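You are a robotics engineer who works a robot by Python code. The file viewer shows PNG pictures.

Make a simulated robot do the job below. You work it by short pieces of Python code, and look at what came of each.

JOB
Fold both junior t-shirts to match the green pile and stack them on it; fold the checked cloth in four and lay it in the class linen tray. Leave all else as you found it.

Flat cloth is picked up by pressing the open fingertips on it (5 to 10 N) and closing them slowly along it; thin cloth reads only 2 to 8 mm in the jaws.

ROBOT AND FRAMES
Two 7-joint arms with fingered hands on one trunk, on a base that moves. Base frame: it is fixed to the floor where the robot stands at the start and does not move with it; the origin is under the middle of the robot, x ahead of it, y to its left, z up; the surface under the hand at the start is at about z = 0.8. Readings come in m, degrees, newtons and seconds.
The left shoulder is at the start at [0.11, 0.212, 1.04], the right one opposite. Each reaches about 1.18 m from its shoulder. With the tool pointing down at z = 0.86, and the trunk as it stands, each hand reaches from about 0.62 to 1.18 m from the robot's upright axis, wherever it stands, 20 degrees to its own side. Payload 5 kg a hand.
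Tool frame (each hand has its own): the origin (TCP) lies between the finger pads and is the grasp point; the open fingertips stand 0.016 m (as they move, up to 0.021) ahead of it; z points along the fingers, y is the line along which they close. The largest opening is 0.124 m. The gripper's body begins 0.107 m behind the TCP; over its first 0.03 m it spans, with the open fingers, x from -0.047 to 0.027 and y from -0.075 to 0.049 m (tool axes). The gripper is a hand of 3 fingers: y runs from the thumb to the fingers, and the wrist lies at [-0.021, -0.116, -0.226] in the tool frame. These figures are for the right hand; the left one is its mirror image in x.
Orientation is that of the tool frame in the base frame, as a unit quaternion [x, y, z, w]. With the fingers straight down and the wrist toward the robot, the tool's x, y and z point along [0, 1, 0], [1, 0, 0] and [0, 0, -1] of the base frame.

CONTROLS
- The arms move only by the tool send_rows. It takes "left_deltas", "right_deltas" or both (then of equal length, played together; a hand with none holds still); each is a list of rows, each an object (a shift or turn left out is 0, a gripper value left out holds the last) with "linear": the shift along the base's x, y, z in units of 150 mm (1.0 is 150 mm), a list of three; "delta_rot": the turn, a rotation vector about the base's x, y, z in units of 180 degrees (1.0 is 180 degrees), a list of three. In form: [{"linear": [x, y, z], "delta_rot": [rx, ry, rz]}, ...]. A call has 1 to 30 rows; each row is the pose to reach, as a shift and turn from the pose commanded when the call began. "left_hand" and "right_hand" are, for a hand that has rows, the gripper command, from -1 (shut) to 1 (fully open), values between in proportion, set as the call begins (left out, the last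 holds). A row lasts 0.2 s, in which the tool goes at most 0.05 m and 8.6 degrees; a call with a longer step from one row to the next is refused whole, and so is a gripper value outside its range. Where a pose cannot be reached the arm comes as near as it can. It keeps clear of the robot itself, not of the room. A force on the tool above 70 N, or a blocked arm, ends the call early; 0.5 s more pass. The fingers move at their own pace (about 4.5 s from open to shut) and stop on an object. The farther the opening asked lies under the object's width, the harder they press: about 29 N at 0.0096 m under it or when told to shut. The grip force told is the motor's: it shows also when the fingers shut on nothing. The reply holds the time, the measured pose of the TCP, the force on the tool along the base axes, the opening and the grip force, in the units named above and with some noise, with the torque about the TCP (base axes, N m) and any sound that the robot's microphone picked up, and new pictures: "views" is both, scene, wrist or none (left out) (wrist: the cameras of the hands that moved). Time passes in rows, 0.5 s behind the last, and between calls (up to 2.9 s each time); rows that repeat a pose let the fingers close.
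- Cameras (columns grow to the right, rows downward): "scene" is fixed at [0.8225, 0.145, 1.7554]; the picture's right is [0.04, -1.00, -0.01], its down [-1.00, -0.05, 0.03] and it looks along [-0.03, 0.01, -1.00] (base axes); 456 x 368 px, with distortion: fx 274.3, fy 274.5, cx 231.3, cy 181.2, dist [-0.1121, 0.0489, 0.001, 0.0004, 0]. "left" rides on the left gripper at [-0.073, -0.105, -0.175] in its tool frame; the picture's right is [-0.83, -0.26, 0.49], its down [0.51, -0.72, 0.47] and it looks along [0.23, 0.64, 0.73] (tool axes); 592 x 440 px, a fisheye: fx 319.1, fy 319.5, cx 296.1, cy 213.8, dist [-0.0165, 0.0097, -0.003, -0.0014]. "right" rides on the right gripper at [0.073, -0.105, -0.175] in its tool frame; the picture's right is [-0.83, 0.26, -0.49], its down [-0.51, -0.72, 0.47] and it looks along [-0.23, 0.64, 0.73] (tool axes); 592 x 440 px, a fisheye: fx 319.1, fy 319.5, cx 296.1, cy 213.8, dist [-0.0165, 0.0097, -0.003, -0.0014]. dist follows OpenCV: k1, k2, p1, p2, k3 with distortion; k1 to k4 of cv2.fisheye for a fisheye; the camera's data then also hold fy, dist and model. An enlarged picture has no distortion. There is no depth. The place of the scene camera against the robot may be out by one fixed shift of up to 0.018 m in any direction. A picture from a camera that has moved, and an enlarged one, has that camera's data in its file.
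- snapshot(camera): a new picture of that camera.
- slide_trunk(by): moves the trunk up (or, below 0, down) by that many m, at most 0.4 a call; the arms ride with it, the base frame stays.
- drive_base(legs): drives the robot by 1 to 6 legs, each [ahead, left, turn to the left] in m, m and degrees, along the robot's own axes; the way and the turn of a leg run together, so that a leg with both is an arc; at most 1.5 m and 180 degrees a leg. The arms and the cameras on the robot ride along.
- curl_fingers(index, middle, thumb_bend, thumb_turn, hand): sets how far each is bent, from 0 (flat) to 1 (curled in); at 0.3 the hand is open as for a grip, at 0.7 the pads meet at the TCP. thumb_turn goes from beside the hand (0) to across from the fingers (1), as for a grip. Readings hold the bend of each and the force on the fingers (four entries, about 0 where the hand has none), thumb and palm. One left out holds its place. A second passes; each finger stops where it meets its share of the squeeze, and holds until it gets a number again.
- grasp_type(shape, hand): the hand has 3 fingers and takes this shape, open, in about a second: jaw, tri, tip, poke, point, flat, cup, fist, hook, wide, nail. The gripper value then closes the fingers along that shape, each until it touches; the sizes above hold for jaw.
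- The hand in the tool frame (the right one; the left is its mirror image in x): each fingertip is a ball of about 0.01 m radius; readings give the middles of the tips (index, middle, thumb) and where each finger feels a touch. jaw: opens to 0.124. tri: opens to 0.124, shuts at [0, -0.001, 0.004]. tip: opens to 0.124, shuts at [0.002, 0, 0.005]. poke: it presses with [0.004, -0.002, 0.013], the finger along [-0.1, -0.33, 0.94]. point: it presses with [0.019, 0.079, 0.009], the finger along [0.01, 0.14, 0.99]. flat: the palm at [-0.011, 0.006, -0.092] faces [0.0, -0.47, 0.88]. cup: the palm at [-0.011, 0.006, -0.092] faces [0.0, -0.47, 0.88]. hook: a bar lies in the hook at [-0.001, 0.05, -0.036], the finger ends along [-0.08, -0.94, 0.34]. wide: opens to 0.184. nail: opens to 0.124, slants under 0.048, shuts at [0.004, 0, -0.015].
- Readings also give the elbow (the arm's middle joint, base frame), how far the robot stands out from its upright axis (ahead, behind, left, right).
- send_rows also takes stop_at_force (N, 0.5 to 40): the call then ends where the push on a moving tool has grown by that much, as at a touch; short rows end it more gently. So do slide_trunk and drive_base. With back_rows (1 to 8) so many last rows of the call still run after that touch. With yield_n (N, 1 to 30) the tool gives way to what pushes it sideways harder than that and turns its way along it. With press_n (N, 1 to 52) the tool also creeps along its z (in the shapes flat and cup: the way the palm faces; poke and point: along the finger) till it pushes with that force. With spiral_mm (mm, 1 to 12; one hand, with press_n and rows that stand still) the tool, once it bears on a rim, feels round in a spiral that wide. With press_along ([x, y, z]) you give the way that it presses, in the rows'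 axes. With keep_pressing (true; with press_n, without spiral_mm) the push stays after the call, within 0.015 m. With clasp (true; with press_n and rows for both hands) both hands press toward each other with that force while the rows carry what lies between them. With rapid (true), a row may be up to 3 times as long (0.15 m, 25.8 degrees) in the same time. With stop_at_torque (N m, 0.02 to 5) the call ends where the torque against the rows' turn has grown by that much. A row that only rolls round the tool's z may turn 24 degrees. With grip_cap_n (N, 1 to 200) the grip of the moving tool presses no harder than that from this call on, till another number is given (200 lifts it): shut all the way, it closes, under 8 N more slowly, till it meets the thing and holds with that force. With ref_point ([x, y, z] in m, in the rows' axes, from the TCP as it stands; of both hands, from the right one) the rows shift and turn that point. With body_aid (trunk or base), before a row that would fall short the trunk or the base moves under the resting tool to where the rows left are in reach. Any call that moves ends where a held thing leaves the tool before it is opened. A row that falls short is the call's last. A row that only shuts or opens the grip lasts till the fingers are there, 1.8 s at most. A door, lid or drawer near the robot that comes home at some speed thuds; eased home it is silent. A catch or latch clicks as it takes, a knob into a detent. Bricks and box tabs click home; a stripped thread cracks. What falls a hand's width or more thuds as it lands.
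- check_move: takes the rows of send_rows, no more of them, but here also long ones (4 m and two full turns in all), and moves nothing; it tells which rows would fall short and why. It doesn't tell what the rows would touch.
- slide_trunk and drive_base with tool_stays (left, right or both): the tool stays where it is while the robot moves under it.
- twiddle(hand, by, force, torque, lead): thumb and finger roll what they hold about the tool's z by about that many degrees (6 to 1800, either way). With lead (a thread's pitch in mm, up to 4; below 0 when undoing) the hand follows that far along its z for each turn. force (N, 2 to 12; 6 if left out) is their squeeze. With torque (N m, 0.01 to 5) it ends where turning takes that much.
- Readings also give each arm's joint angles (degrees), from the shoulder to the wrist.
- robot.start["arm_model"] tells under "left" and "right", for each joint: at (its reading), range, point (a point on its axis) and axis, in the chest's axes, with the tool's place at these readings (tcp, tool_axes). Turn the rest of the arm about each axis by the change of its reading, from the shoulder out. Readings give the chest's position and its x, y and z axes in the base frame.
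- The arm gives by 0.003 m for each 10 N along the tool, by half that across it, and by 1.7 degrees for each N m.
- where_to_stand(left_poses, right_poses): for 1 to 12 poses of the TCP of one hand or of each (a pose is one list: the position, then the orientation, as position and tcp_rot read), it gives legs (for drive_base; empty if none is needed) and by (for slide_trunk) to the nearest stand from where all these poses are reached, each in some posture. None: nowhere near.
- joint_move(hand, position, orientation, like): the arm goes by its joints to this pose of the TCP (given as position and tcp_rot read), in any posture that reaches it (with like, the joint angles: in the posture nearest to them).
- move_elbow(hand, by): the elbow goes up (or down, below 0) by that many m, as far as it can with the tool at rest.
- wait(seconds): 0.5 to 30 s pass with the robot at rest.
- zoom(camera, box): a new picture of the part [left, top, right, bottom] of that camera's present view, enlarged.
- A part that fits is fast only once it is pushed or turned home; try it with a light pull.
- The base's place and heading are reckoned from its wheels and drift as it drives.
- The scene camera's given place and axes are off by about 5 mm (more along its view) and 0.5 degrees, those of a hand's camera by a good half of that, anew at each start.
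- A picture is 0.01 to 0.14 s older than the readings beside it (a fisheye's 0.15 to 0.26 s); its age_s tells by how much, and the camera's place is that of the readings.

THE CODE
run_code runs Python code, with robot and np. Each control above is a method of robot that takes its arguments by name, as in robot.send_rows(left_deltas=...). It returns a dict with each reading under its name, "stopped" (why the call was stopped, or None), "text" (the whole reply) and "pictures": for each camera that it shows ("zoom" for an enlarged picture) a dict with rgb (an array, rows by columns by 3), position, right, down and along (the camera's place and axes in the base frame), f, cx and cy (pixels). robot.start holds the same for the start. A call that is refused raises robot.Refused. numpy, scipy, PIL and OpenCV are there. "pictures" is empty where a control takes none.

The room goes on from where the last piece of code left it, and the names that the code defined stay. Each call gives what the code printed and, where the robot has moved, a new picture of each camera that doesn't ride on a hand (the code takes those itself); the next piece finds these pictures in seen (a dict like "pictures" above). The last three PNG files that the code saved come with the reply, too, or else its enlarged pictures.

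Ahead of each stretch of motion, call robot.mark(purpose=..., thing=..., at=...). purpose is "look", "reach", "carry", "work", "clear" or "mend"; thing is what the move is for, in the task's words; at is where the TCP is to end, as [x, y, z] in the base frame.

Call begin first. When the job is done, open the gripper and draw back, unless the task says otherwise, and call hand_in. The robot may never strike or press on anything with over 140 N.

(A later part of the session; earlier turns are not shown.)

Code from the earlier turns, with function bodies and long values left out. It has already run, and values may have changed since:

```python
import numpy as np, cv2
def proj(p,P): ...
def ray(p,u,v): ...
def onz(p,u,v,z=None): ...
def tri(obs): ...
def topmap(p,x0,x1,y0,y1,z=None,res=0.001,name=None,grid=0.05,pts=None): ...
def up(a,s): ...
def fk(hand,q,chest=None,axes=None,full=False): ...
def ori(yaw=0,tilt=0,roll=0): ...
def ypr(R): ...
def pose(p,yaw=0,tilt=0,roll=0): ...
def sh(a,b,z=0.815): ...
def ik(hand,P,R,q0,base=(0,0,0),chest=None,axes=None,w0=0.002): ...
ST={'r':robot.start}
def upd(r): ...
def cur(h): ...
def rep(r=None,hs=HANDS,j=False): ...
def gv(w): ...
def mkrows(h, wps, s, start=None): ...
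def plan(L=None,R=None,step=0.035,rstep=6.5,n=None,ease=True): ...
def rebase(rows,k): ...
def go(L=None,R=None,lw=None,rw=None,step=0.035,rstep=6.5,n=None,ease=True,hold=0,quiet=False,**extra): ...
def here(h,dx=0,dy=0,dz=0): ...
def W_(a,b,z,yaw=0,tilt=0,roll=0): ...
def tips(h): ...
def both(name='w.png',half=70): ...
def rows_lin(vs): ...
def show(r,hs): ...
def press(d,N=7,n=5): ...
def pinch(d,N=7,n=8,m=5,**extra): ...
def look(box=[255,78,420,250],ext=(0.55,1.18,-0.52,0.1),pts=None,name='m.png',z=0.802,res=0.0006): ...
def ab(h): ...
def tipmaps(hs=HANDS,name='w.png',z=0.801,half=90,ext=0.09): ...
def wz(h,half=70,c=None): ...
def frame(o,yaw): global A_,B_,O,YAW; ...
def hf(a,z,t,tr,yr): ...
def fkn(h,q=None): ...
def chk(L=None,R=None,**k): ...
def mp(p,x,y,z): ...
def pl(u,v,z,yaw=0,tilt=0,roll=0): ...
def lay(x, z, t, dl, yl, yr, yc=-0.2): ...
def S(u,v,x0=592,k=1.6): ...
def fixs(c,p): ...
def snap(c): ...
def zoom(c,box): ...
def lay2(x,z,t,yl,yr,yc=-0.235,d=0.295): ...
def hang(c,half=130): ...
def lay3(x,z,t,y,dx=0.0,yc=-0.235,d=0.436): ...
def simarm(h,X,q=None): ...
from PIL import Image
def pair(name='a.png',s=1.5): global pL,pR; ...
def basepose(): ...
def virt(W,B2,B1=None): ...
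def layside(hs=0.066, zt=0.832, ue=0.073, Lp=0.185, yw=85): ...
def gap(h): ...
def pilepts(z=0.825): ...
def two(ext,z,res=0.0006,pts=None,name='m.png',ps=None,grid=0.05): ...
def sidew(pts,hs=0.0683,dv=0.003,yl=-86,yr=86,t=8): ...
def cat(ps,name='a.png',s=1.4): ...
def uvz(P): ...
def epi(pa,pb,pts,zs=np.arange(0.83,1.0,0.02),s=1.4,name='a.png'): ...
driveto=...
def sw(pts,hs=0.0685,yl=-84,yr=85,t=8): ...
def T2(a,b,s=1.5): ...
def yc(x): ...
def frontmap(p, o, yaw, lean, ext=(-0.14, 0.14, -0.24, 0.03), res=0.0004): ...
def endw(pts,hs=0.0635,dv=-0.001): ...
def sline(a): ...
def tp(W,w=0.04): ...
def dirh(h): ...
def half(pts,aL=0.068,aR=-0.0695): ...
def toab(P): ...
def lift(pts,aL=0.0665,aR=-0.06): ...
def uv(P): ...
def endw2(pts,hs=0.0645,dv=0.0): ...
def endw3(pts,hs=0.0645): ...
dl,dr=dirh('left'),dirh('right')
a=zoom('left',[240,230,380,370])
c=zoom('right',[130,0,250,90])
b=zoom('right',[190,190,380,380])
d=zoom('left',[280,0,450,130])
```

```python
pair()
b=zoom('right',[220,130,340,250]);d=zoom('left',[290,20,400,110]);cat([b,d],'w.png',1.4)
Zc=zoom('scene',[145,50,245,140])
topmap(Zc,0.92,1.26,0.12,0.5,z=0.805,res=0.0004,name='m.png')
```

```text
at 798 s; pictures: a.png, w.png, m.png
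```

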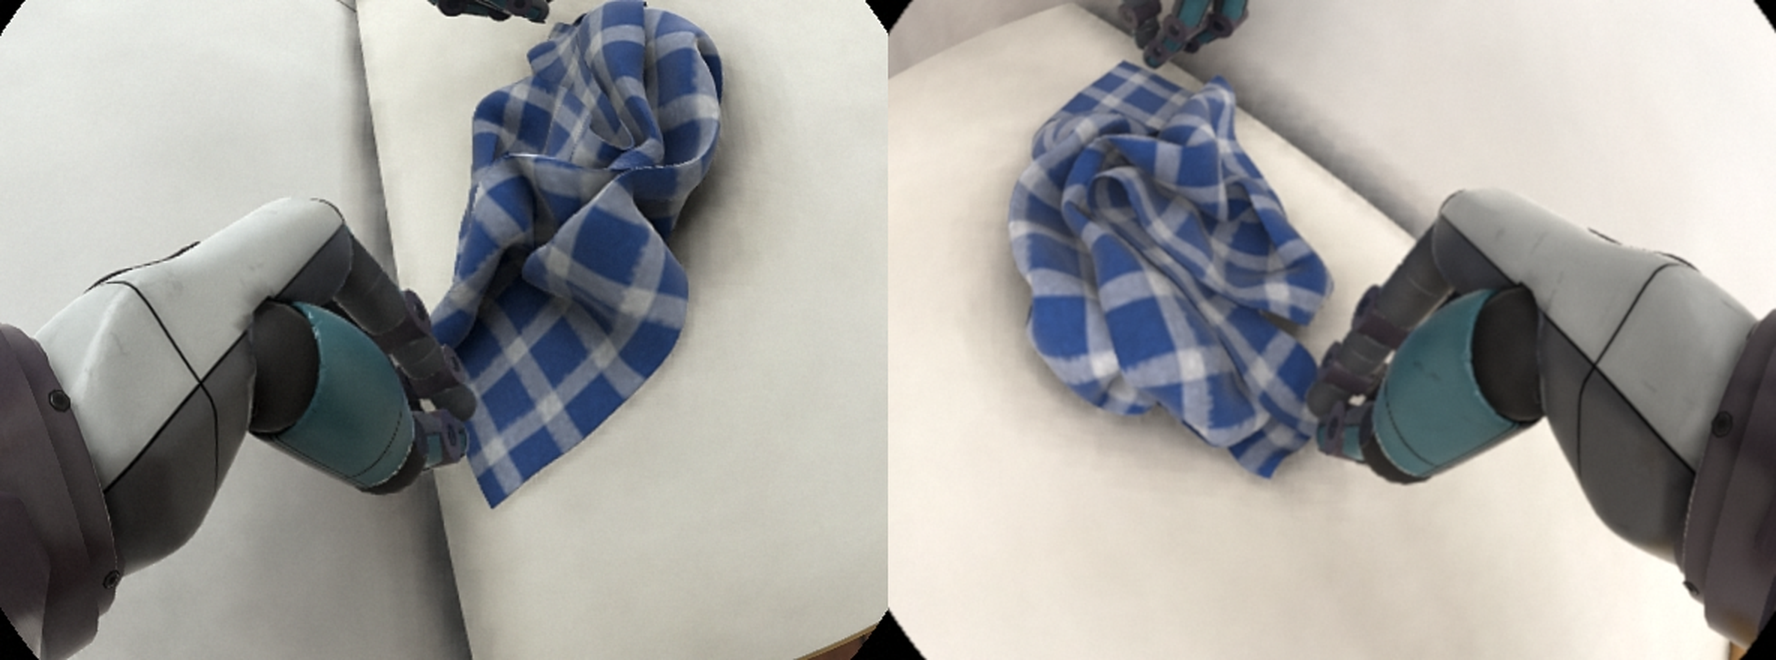

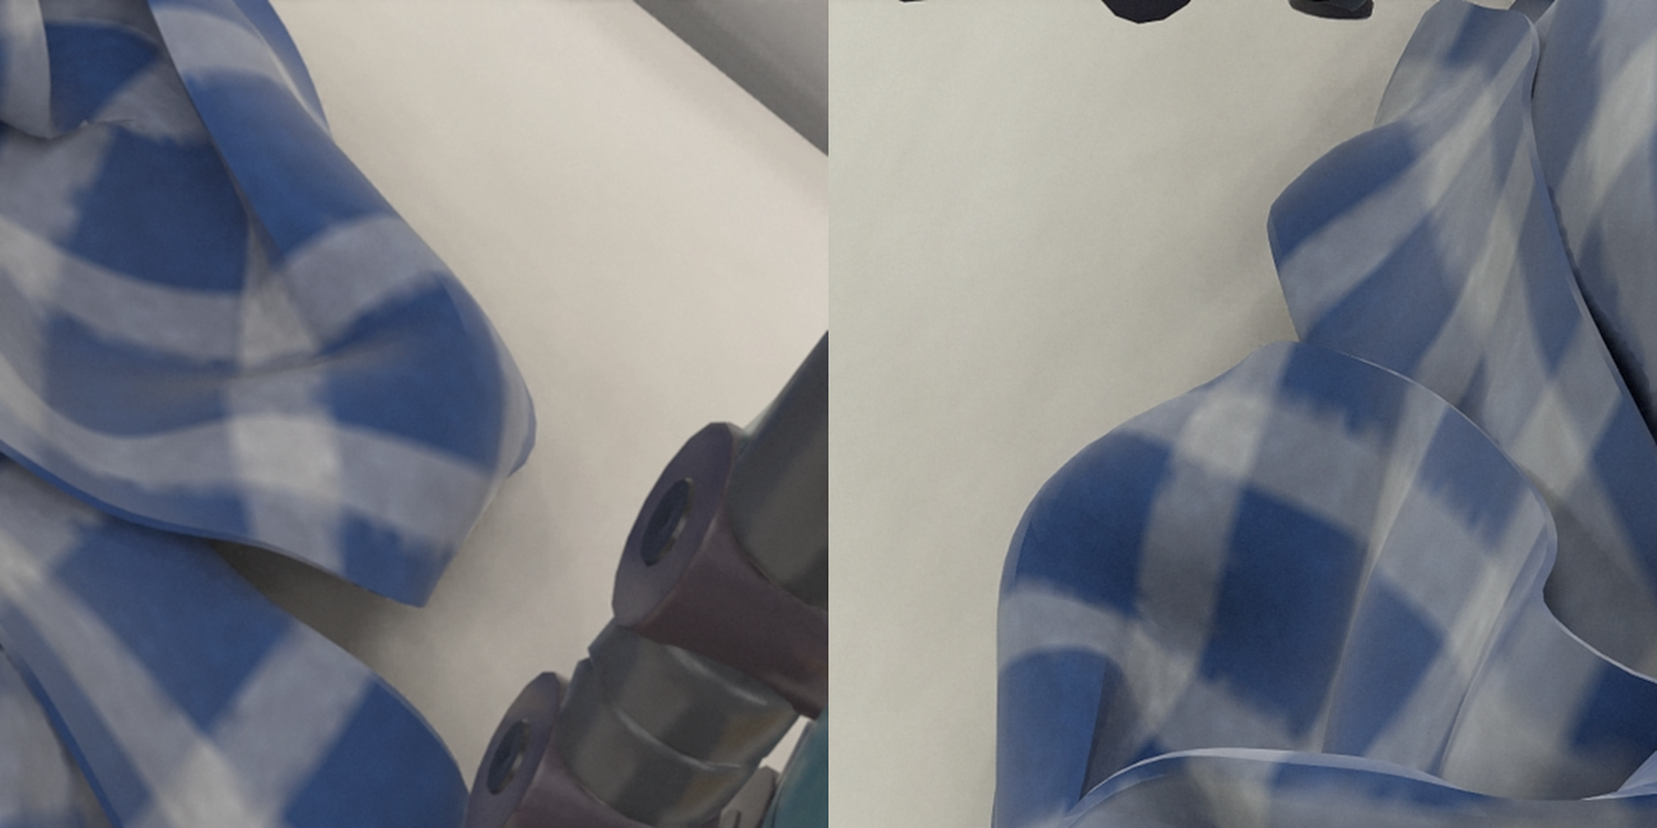

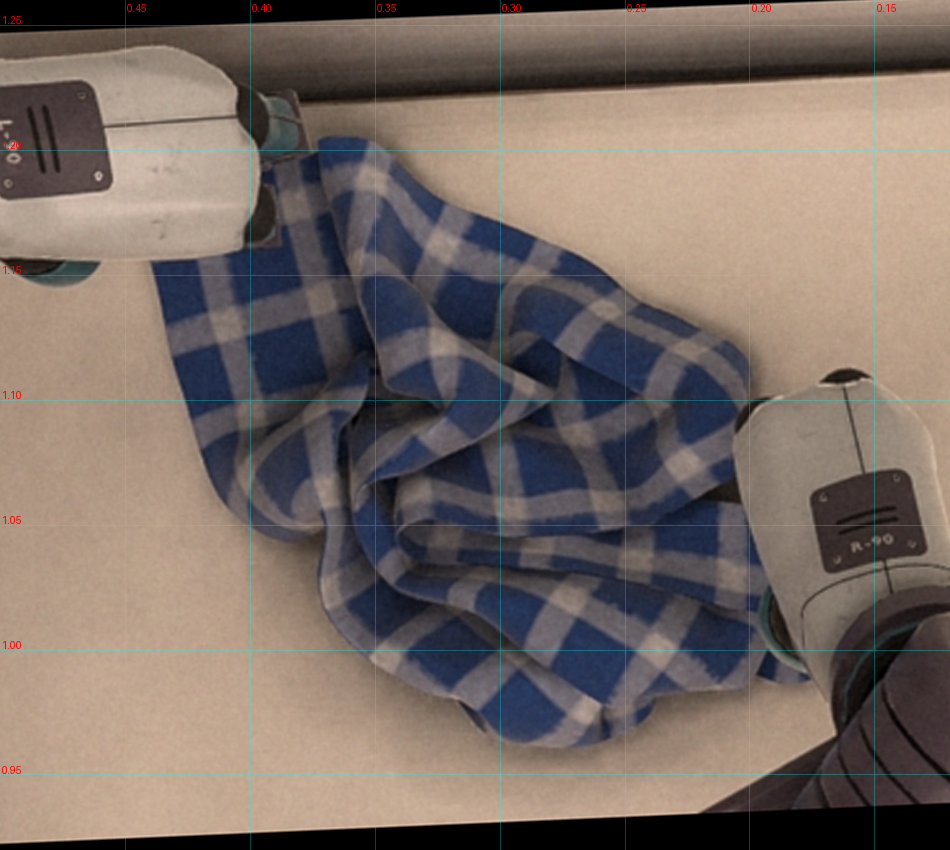

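```python
zl=zoom('left',[290,20,410,120]);zr=zoom('right',[210,120,340,260])
ims=[]
for z in (0.81,0.825):
    two((1.03,1.17,0.16,0.30),z,res=0.00028,ps=[zl,zr,Zc],name='w.png',grid=0.02);ims.append(np.array(Image.open('w.png')))
Image.fromarray(np.vstack(ims)).save('w.png')
```

```text
at 798 s; pictures: w.png
```

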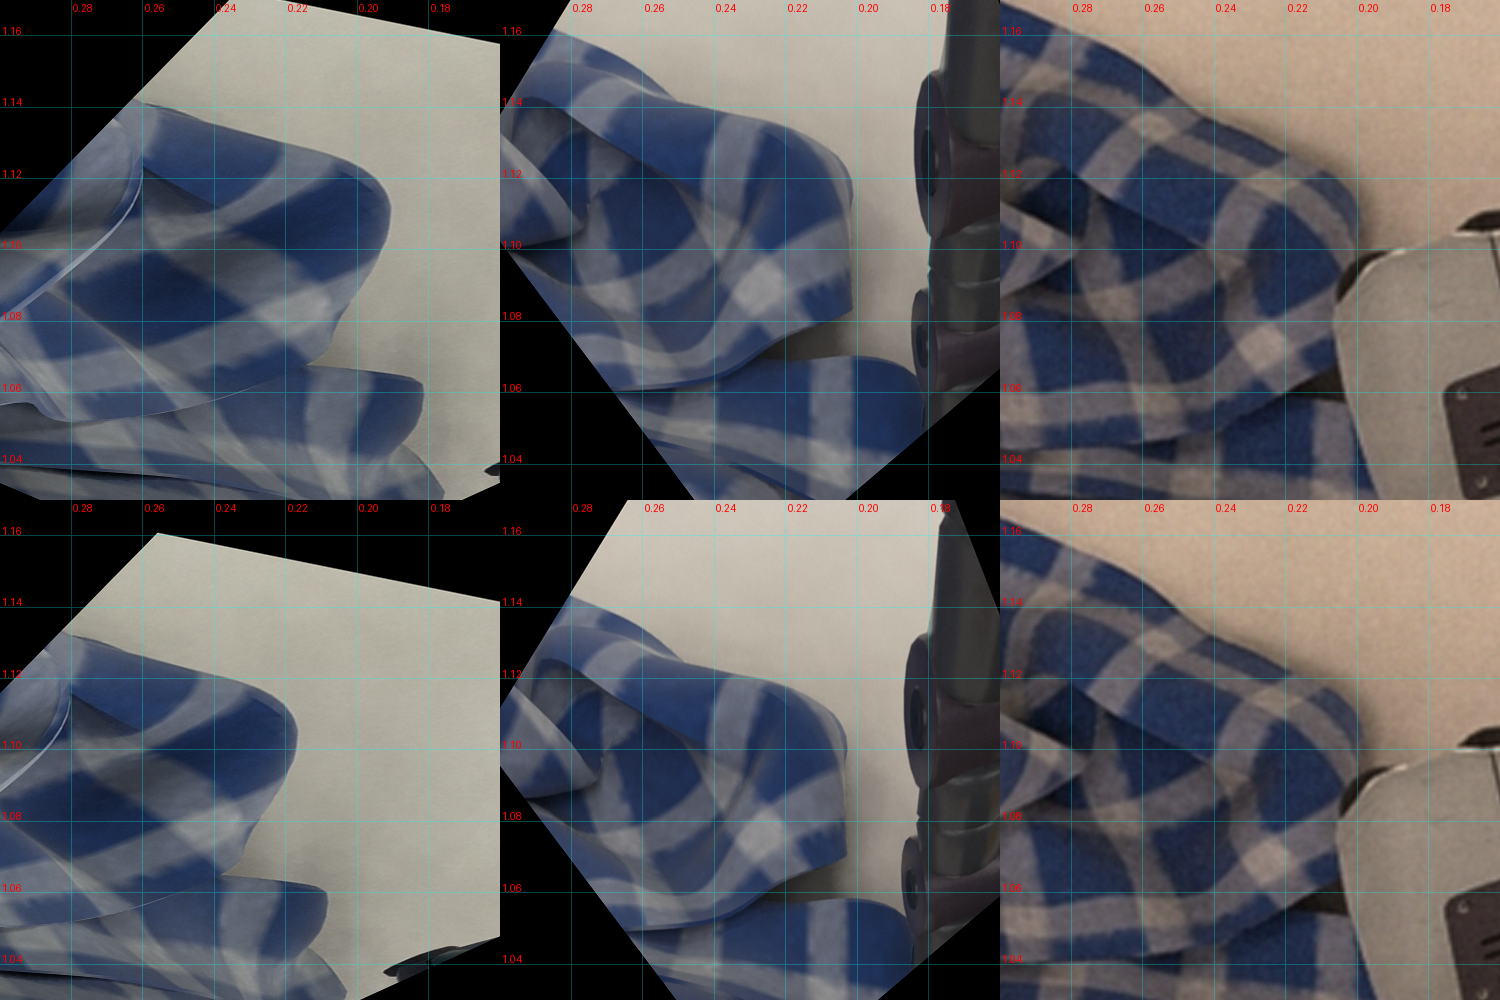

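```python
B2=(0.17,0.16,0)
Lg=[1.168,0.415,0.813,-82,1.5,0];Rg=[1.098,0.226,0.814,90,1.5,0]
Lh=[1.168-0.07,0.42,0.885,-82,1.5,0];Rh=[1.098-0.07,0.215,0.885,90,1.5,0]
print(chk([Lh,Lh]+virt([Lg],B2),[[1.02,0.17,0.885,45,0,0],Rh]+virt([Rg],B2)))
```

```text
left lowest elbow [0.662 0.514 1.002] last [0.662 0.514 1.002] q [120.  21. -57.  27.  97. -89. -78.] lowest wrist 1.035 err 0.000
right lowest elbow [ 0.671 -0.128  0.966] last [ 0.671 -0.128  0.966] q [117.  13. -64.  53.  98. -78. -55.] lowest wrist 1.036 err 0.000
18 rows: every row is in reach
True
at 798 s; pictures: scene
```

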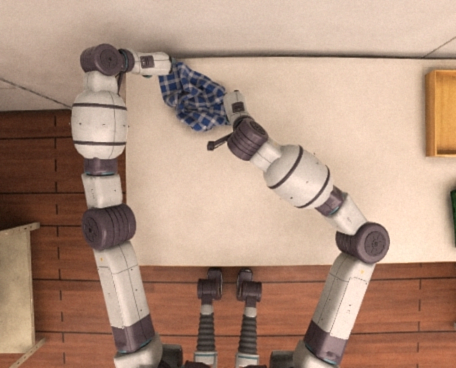

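```python
Zw=zoom('scene',[0,60,140,160])
Image.fromarray(Zw['rgb']).save('w.png');print(Zw['rgb'].shape)
topmap(Zw,1.0,1.6,0.8,1.6,z=0.0,res=0.001,name='m.png')
```

```text
(373, 456, 3)
at 798 s; pictures: w.png, m.png
```

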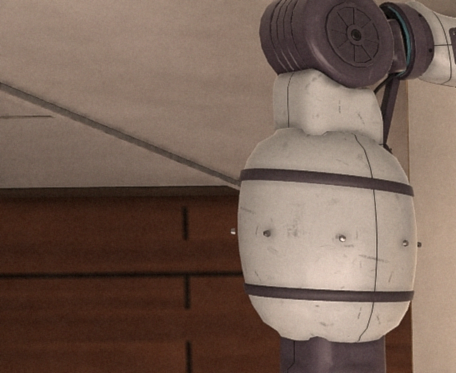

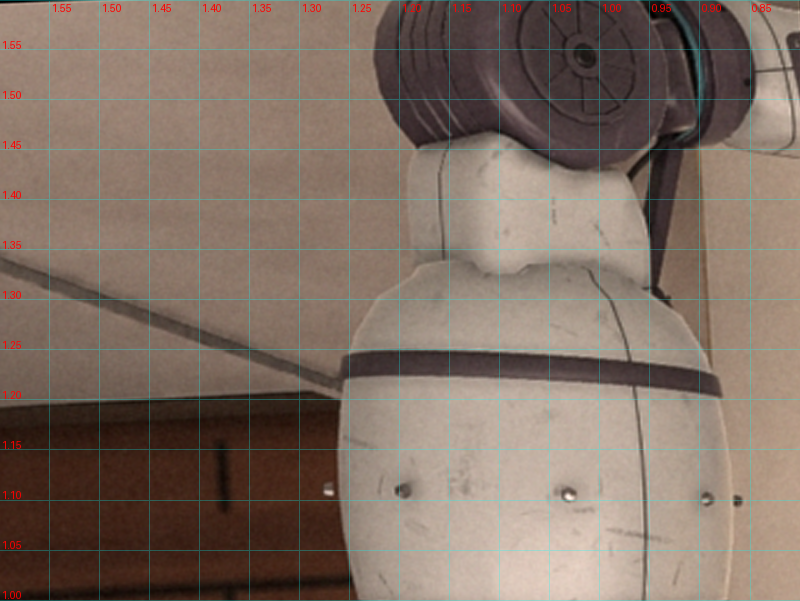

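```python
Lh=[1.10,0.42,0.885,-82,1.5,13];Rh=[1.03,0.215,0.885,90,1.5,0]
L=[[1.14,0.42,0.875,-81,1,15],Lh];R=[[1.02,0.175,0.88,45,1,0],Rh]
if chk(L,R):
    go(L,R,lw=0.055,rw=0.05)
    driveto(0.168,0.157)
    pair()
    two((0.95,1.25,0.14,0.5),0.803,res=0.00045,name='w.png',pts=list(tips('left'))+list(tips('right')))
```

```text
left lowest elbow [0.628 0.592 0.998] last [0.628 0.592 0.998] q [119.  31. -56.  49.  96. -82. -72.] lowest wrist 1.066 err 0.000
right lowest elbow [ 0.649 -0.223  0.988] last [ 0.677 -0.121  1.006] q [122.  12. -63.  51. 100. -82. -54.] lowest wrist 1.067 err 0.000
15 rows: every row is in reach
t 801.6 stopped None base [0.099, 0.1553, -0.3] chest [0.1891, 0.158, 1.0578]
  left [1.1, 0.42, 0.8851] ypr [-81.9   1.3  13.3] F [0.7, 0.5, 0.3] w 0.0543 g 0.0 ff [0.0, 0.0, 0.0, 0.0, 0.0, 0.0]
  right [1.0296, 0.2148, 0.885] ypr [90.2  1.3 -0. ] F [0.2, -0.2, -0.1] w 0.0499 g 0.0 ff [0.0, 0.1, 0.0, 0.1, 0.0, 0.0]
  > left joints allow a turn about the tool's z of: [30.0, -220.0]
  > right joints allow a turn about the tool's z of: [190.0, -30.0]
  > stops so far: 1
t 803.2 stopped None base [0.1653, 0.1653, -0.4] chest [0.2554, 0.159, 1.0578]
  left [1.1667, 0.4203, 0.8866] ypr [-81.8   1.6  13.2] F [0.0, 0.1, 0.5] w 0.0543 g 0.0 ff [0.1, 0.0, 0.0, 0.0, 0.0, 0.0]
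  right [1.0961, 0.2158, 0.8863] ypr [90.1  1.3 -0.1] F [0.0, -0.1, 0.1] w 0.0499 g 0.1 ff [0.0, 0.0, 0.0, 0.1, 0.0, 0.0]
  > stops so far: 1
[1.04, 0.3, 0.53, 0.37]
at 803 s; pictures: scene, a.png, w.png
```

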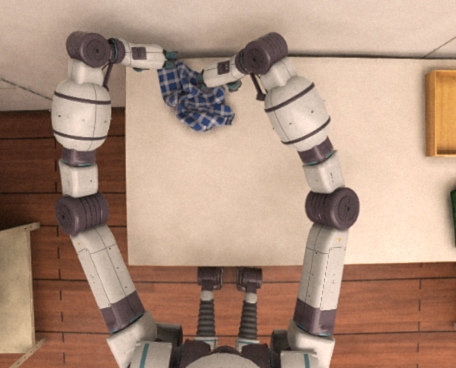

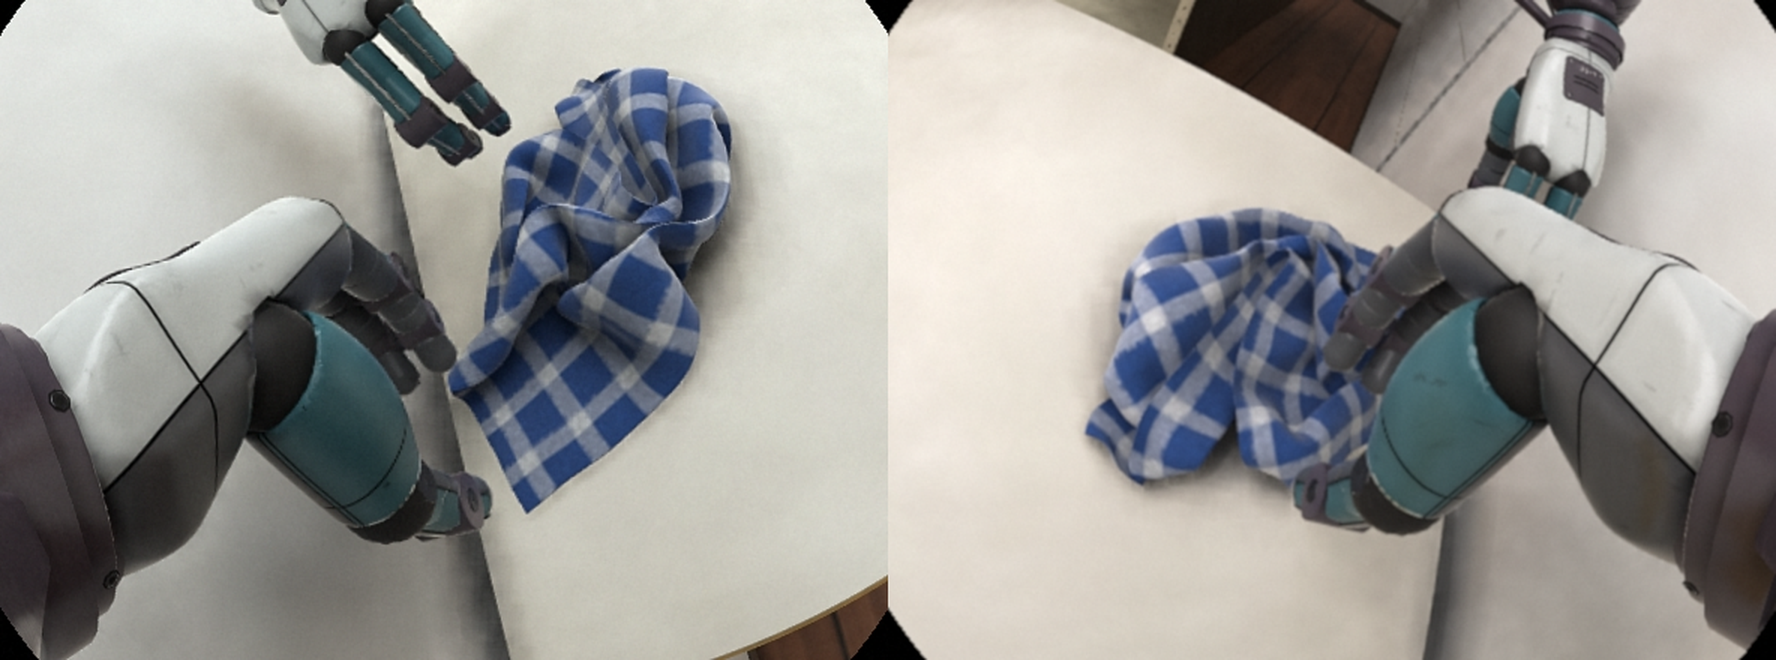

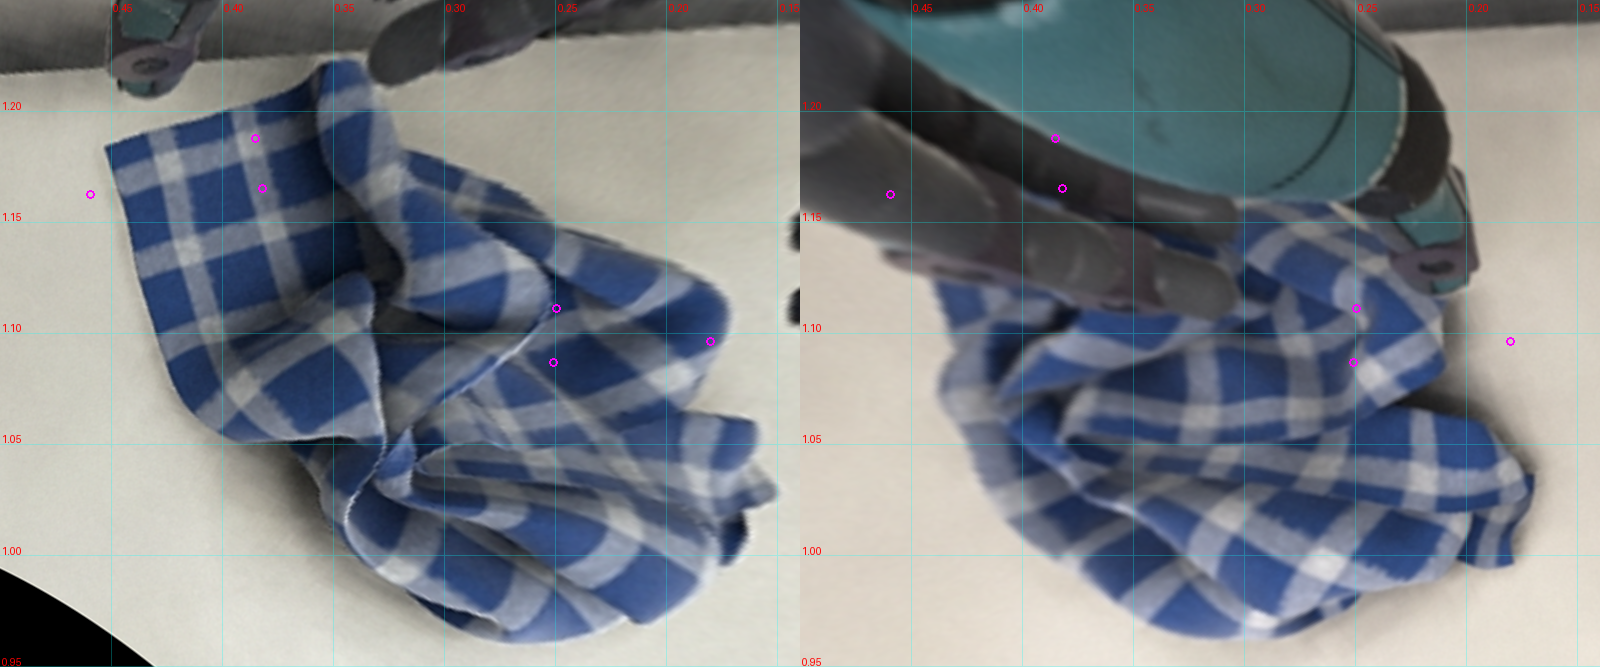

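```python
robot.mark(purpose='reach',thing='checked cloth (two neighbouring corners)',at=[1.125,0.432,0.813])
L=[[1.168,0.410,0.85,-80,2,13],[1.168,0.409,0.82,-80,2.5,13]];R=[[1.098,0.222,0.85,90,2,0],[1.098,0.224,0.821,90,2.5,0]]
go(L,R,lw=0.046,step=0.02,quiet=True)
press({'left':[0,0,0],'right':[0,0,0]},5,5)
zl_=cur('left')[0][2];zr_=cur('right')[0][2]
go([[1.125,0.434,zl_-0.002,-82,2.5,0]],[here('right')],n=7,hold=2,press_n=6)
print(tips('left'),tips('right'))
pair();tipmaps(z=0.801)
```

```text
t 806.5 stopped None base [0.1655, 0.1653, -0.4] chest [0.2557, 0.159, 1.0579]
  left [1.17, 0.4088, 0.8141] ypr [-79.9   2.4  12.9] F [0.5, 0.1, 3.8] w 0.0466 g 0.2 ff [0.1, 0.0, 0.0, 0.0, 3.9, 0.1]
  right [1.098, 0.2235, 0.8135] ypr [90.1  2.3 -0.1] F [0.6, -0.6, 5.0] w 0.0514 g 0.1 ff [0.0, 0.1, 0.1, 0.1, 4.6, 0.0]
  > stops so far: 1
t 808.8 stopped None base [0.1655, 0.1653, -0.4] chest [0.2555, 0.1588, 1.0579]
  left [1.1259, 0.4337, 0.8141] ypr [-82.    2.3   0.2] F [2.2, -0.9, 6.6] w 0.0463 g 0.1 ff [0.0, 0.0, 0.1, 0.0, 6.7, 0.1]
  right [1.0982, 0.2234, 0.8134] ypr [90.1  2.3 -0.1] F [-0.2, -1.2, 5.7] w 0.0506 g 0.1 ff [0.0, 0.1, 0.0, 0.1, 5.4, 0.0]
  > left joints allow a turn about the tool's z of: [20.0, -220.0]
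  > right joints allow a turn about the tool's z of: [190.0, -30.0]
  > stops so far: 1
[[1.12233829 0.40037122 0.80968113]
 [1.14484526 0.40258858 0.81099244]
 [1.11916499 0.46792493 0.80918535]] [[1.08893806 0.25864977 0.80988853]
 [1.1128384  0.258185   0.81021704]
 [1.0982816  0.18811639 0.80728441]]
at 809 s; pictures: scene, a.png, w.png
```

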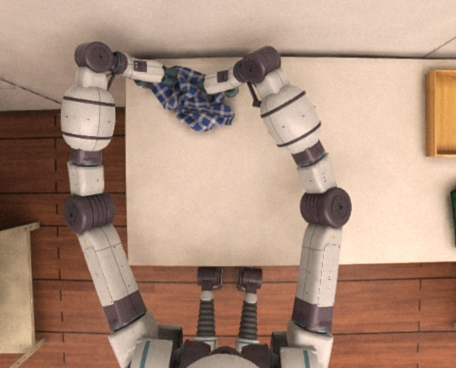

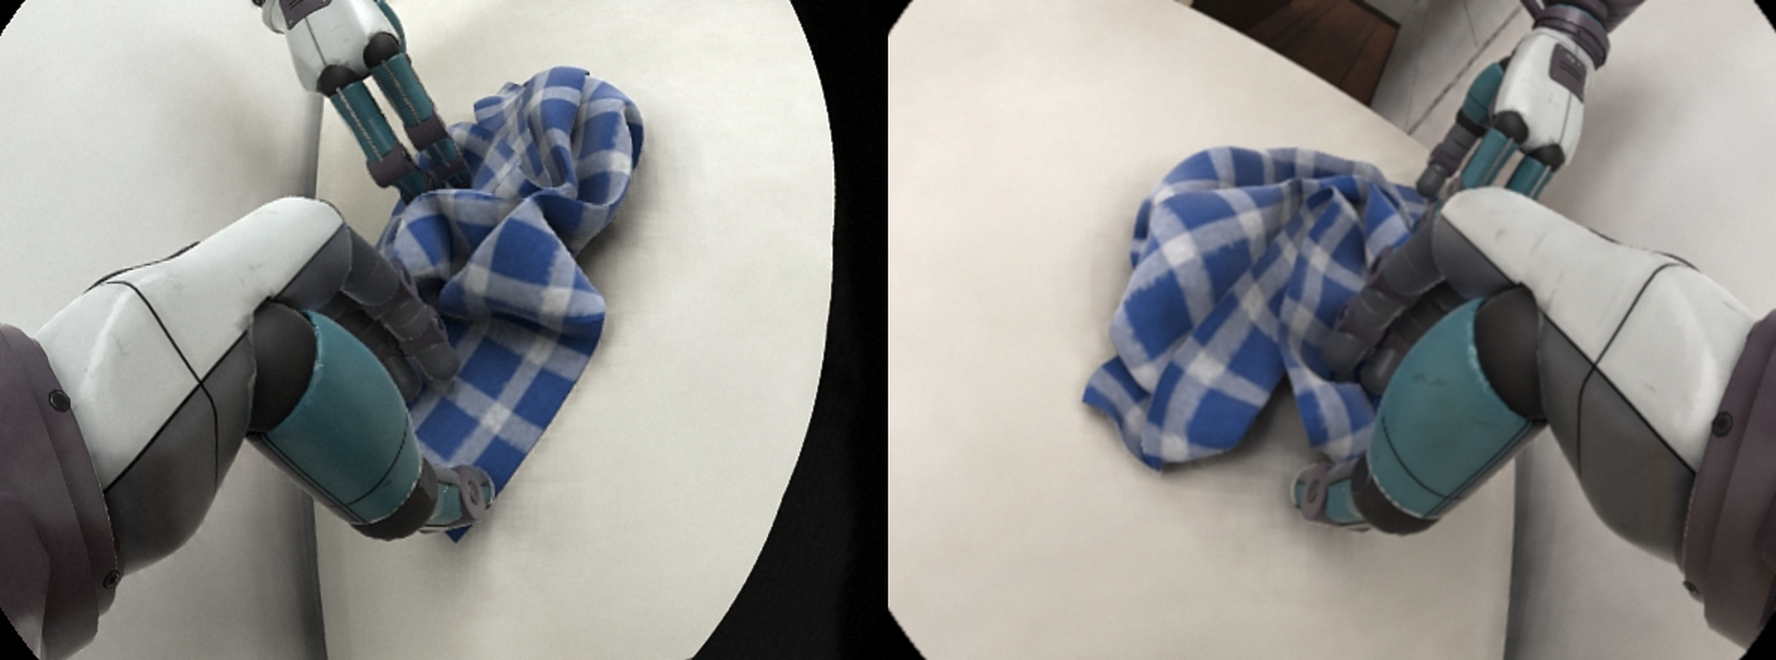

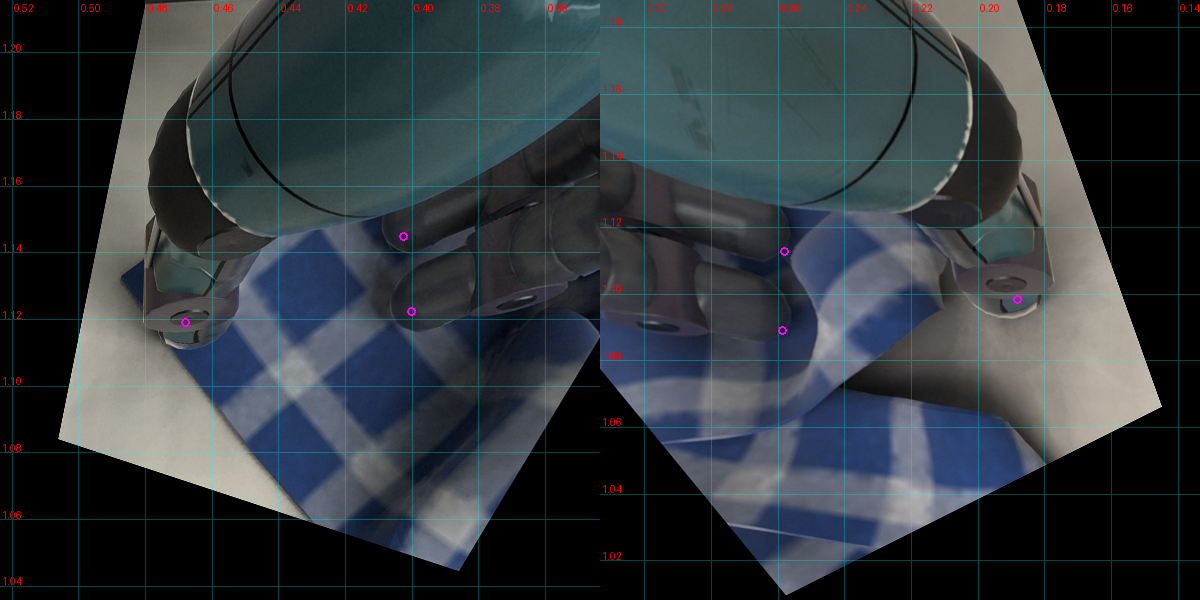

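```python
L=here('left');R=here('right');L[4]=1.2;R[4]=1.0
go([L],[R],n=2,hold=3,ease=False,press_n=9)
print(tips('left'),tips('right'))
dl,dr=dirh('left'),dirh('right')
L=here('left');R=here('right',*(0.007*dr));L[4]=2.0;R[4]=1.5
go([L],[R],lw=0.02,rw=0.025,n=5,hold=1,ease=False,press_n=9)
print(tips('left'),tips('right'))
a=zoom('left',[240,220,380,360]);b=zoom('right',[212,215,352,355]);cat([a,b],'w.png',1.4)
```

```text
t 810.1 stopped None base [0.1655, 0.1653, -0.4] chest [0.2547, 0.1586, 1.0579]
  left [1.1246, 0.4334, 0.8134] ypr [-82.    1.2   0. ] F [0.0, -0.5, 8.9] w 0.0456 g 0.0 ff [0.1, 0.1, 0.0, 0.0, 8.8, 0.0]
  right [1.0977, 0.2247, 0.8122] ypr [90.1  0.8 -0.1] F [0.1, -0.5, 9.2] w 0.051 g 0.1 ff [0.0, 0.0, 0.0, 0.0, 8.5, 0.0]
  > left joints allow a turn about the tool's z of: [20.0, -210.0]
  > right joints allow a turn about the tool's z of: [190.0, -30.0]
  > stops so far: 1
[[1.12100741 0.4001651  0.80834485]
 [1.1435216  0.4023538  0.80957814]
 [1.11927408 0.46689936 0.80881772]] [[1.08843908 0.25984683 0.80777327]
 [1.1122386  0.25938434 0.80851413]
 [1.09778083 0.18926936 0.80700357]]
t 811.9 stopped None base [0.1655, 0.1653, -0.4] chest [0.255, 0.1585, 1.0579]
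  left [1.125, 0.4339, 0.8096] ypr [-82.    2.2  -0. ] F [2.0, -0.1, 7.0] w 0.0167 g 4.4 ff [3.5, 0.0, 0.1, 0.0, 2.9, 0.0]
  right [1.098, 0.2321, 0.8101] ypr [90.1  2.1 -0.5] F [-1.0, 0.9, 8.4] w 0.0181 g 3.1 ff [0.0, 0.1, 0.1, 0.0, 3.9, 0.0]
  > left joints allow a turn about the tool's z of: [20.0, -220.0]
  > right joints allow a turn about the tool's z of: [190.0, -20.0]
  > stops so far: 1
[[1.11889592 0.42132173 0.80714492]
 [1.14245346 0.42041879 0.80758906]
 [1.12325721 0.44124211 0.8098147 ]] [[1.08939742 0.24579399 0.80722248]
 [1.11229162 0.24742824 0.80766387]
 [1.09752473 0.22282671 0.80916178]]
at 812 s; pictures: scene, w.png
```

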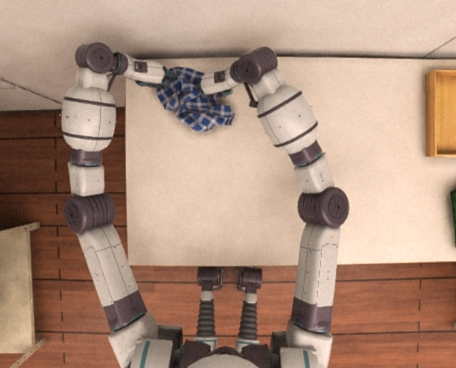

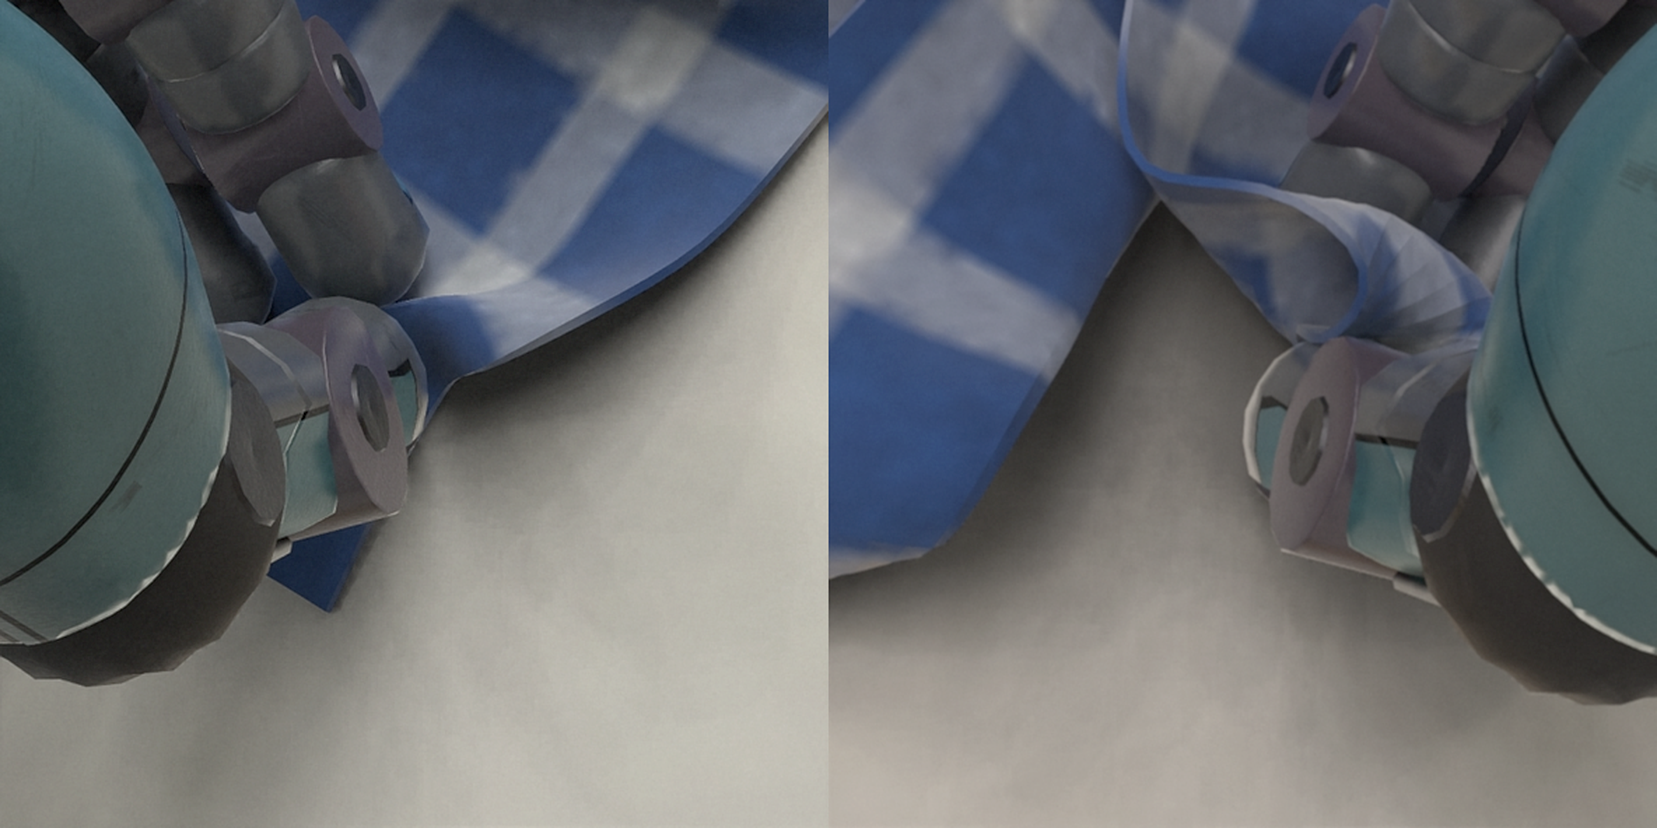

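```python
pinch({'left':[0,0,0],'right':[0,0,0]},6,n=6,m=1,grip_cap_n=18)
print(gap('left'),gap('right'))
a=zoom('left',[240,220,380,360]);b=zoom('right',[212,215,352,355]);cat([a,b],'m.png',1.2)
go([here('left',-0.01,-0.004,0.04)],[here('right',-0.01,-0.004,0.04)],n=5)
print(gap('left'),gap('right'))
pair()
```

```text
t 814.1 stopped None base [0.1655, 0.1653, -0.4] chest [0.2552, 0.1587, 1.0579]
  left [1.1249, 0.4347, 0.8109] ypr [-82.    2.1  -0. ] F [0.7, 1.7, 7.2] w 0.0058 g 17.5 ff [0.0, 0.0, 0.0, 0.0, 3.3, 0.0]
  right [1.0982, 0.232, 0.8105] ypr [90.1  2.1 -0.1] F [0.1, -0.9, 6.8] w 0.008 g 18.1 ff [0.0, 0.0, 0.1, 0.0, 2.1, 0.1]
  > stops so far: 1
[0.0156 0.0152] [0.0178 0.0163]
t 815.7 stopped None base [0.1655, 0.1653, -0.4] chest [0.2564, 0.1593, 1.0577]
  left [1.1156, 0.4308, 0.8475] ypr [-82.    2.1  -0. ] F [-0.1, 0.7, -0.6] w 0.001 g 18.2 ff [0.1, 0.0, 0.1, 0.1, 0.1, 0.1]
  right [1.0883, 0.2273, 0.8465] ypr [90.1  1.9 -0. ] F [0.0, -0.1, -0.5] w 0.008 g 17.8 ff [0.0, 0.1, 0.0, 0.0, 0.0, 0.0]
  > left joints allow a turn about the tool's z of: [30.0, -220.0]
  > right joints allow a turn about the tool's z of: [190.0, -30.0]
  > stops so far: 1
[0.0107 0.012 ] [0.019 0.016]
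at 817 s; pictures: scene, m.png, a.png
```

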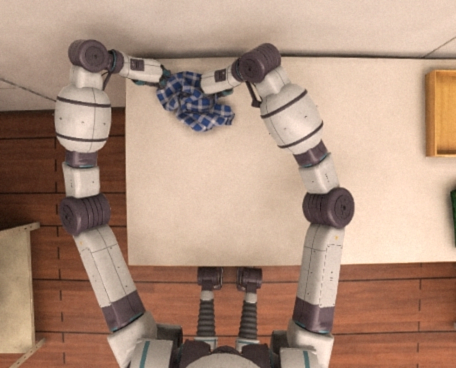

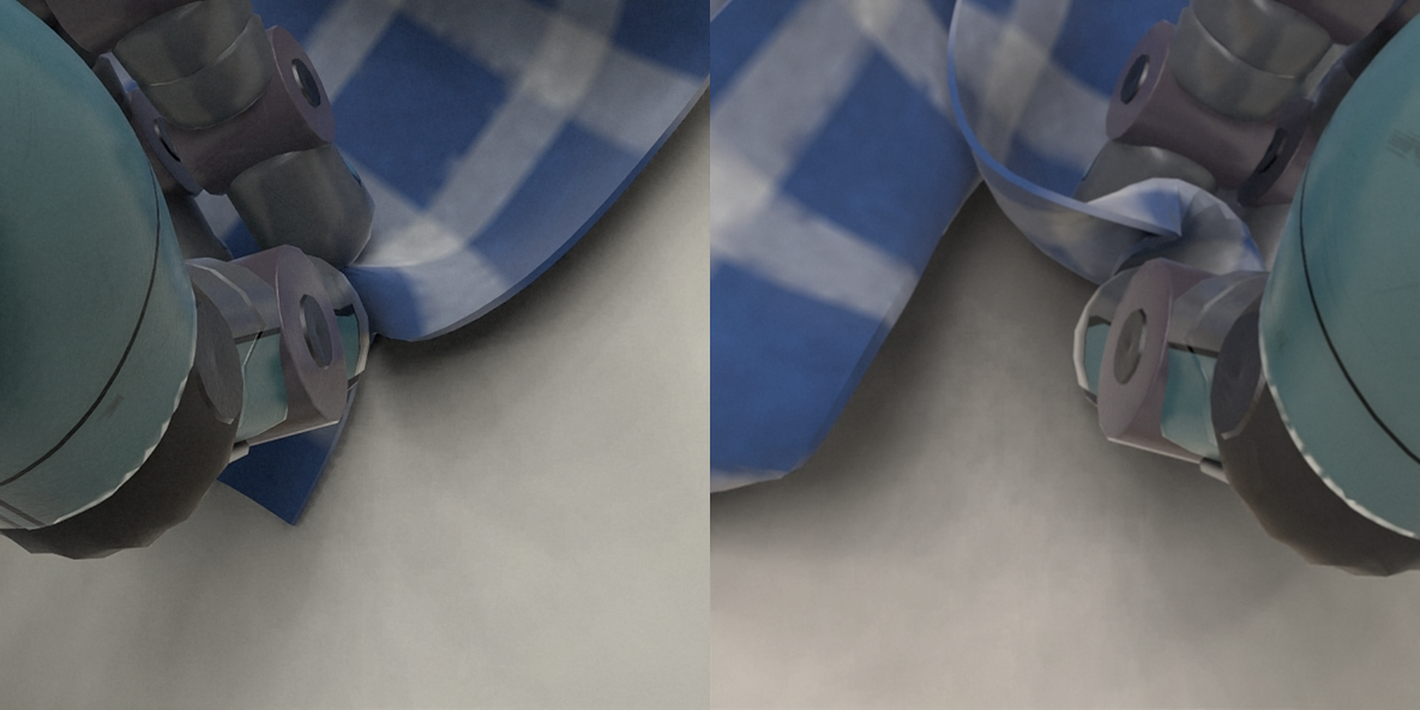

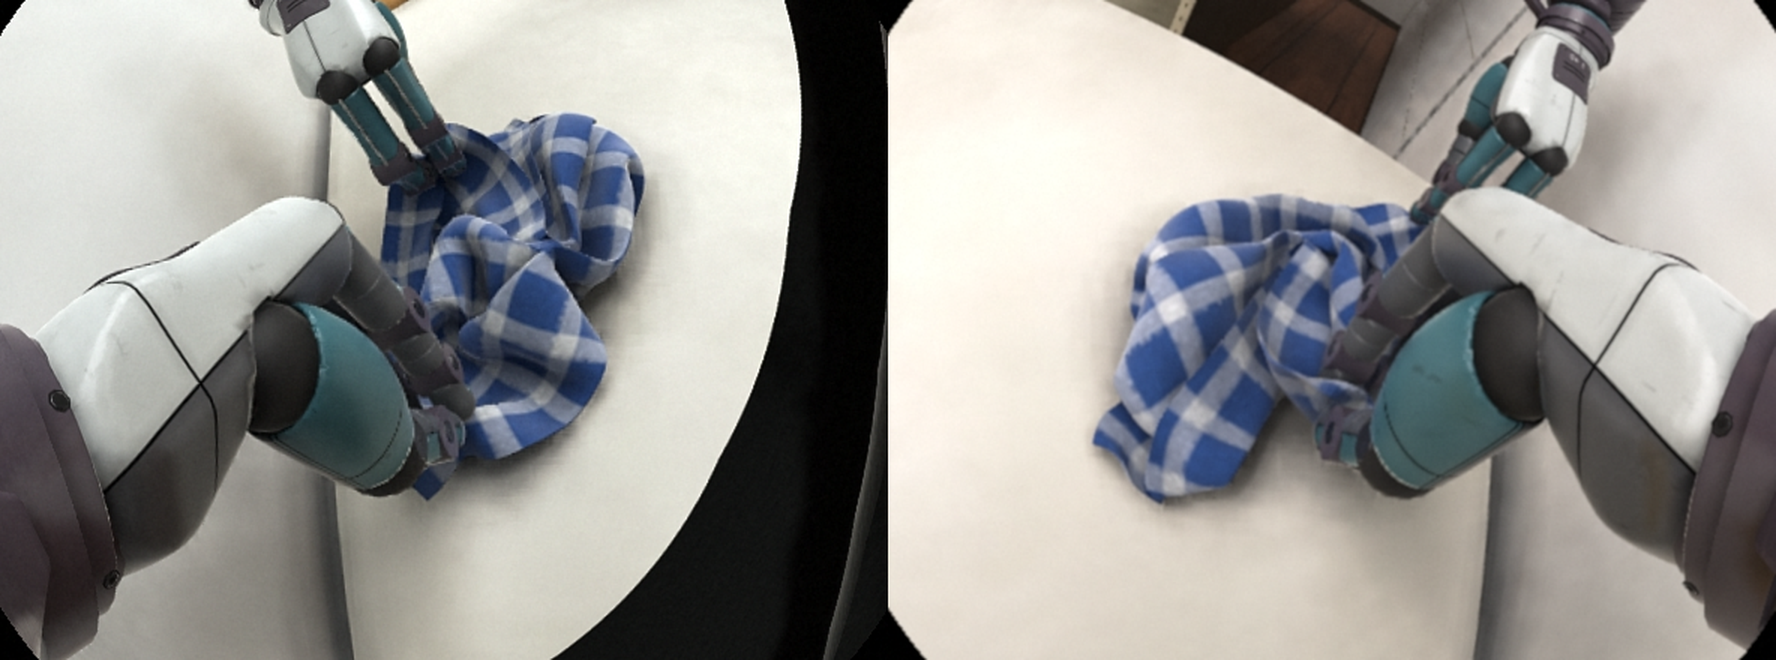

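```python
print(cur('left')[0],cur('right')[0],basepose())
a=zoom('left',[240,220,380,360]);b=zoom('right',[212,215,352,355]);cat([a,b],'m.png',1.3)
c=zoom('right',[310,90,410,190]);d=zoom('left',[230,60,350,160]);cat([c,d],'w.png',1.3)
```

```text
[1.1156 0.4308 0.8475] [1.0883 0.2273 0.8465] [ 0.1655  0.1653 -0.4   ]
at 818 s; pictures: m.png, w.png
```

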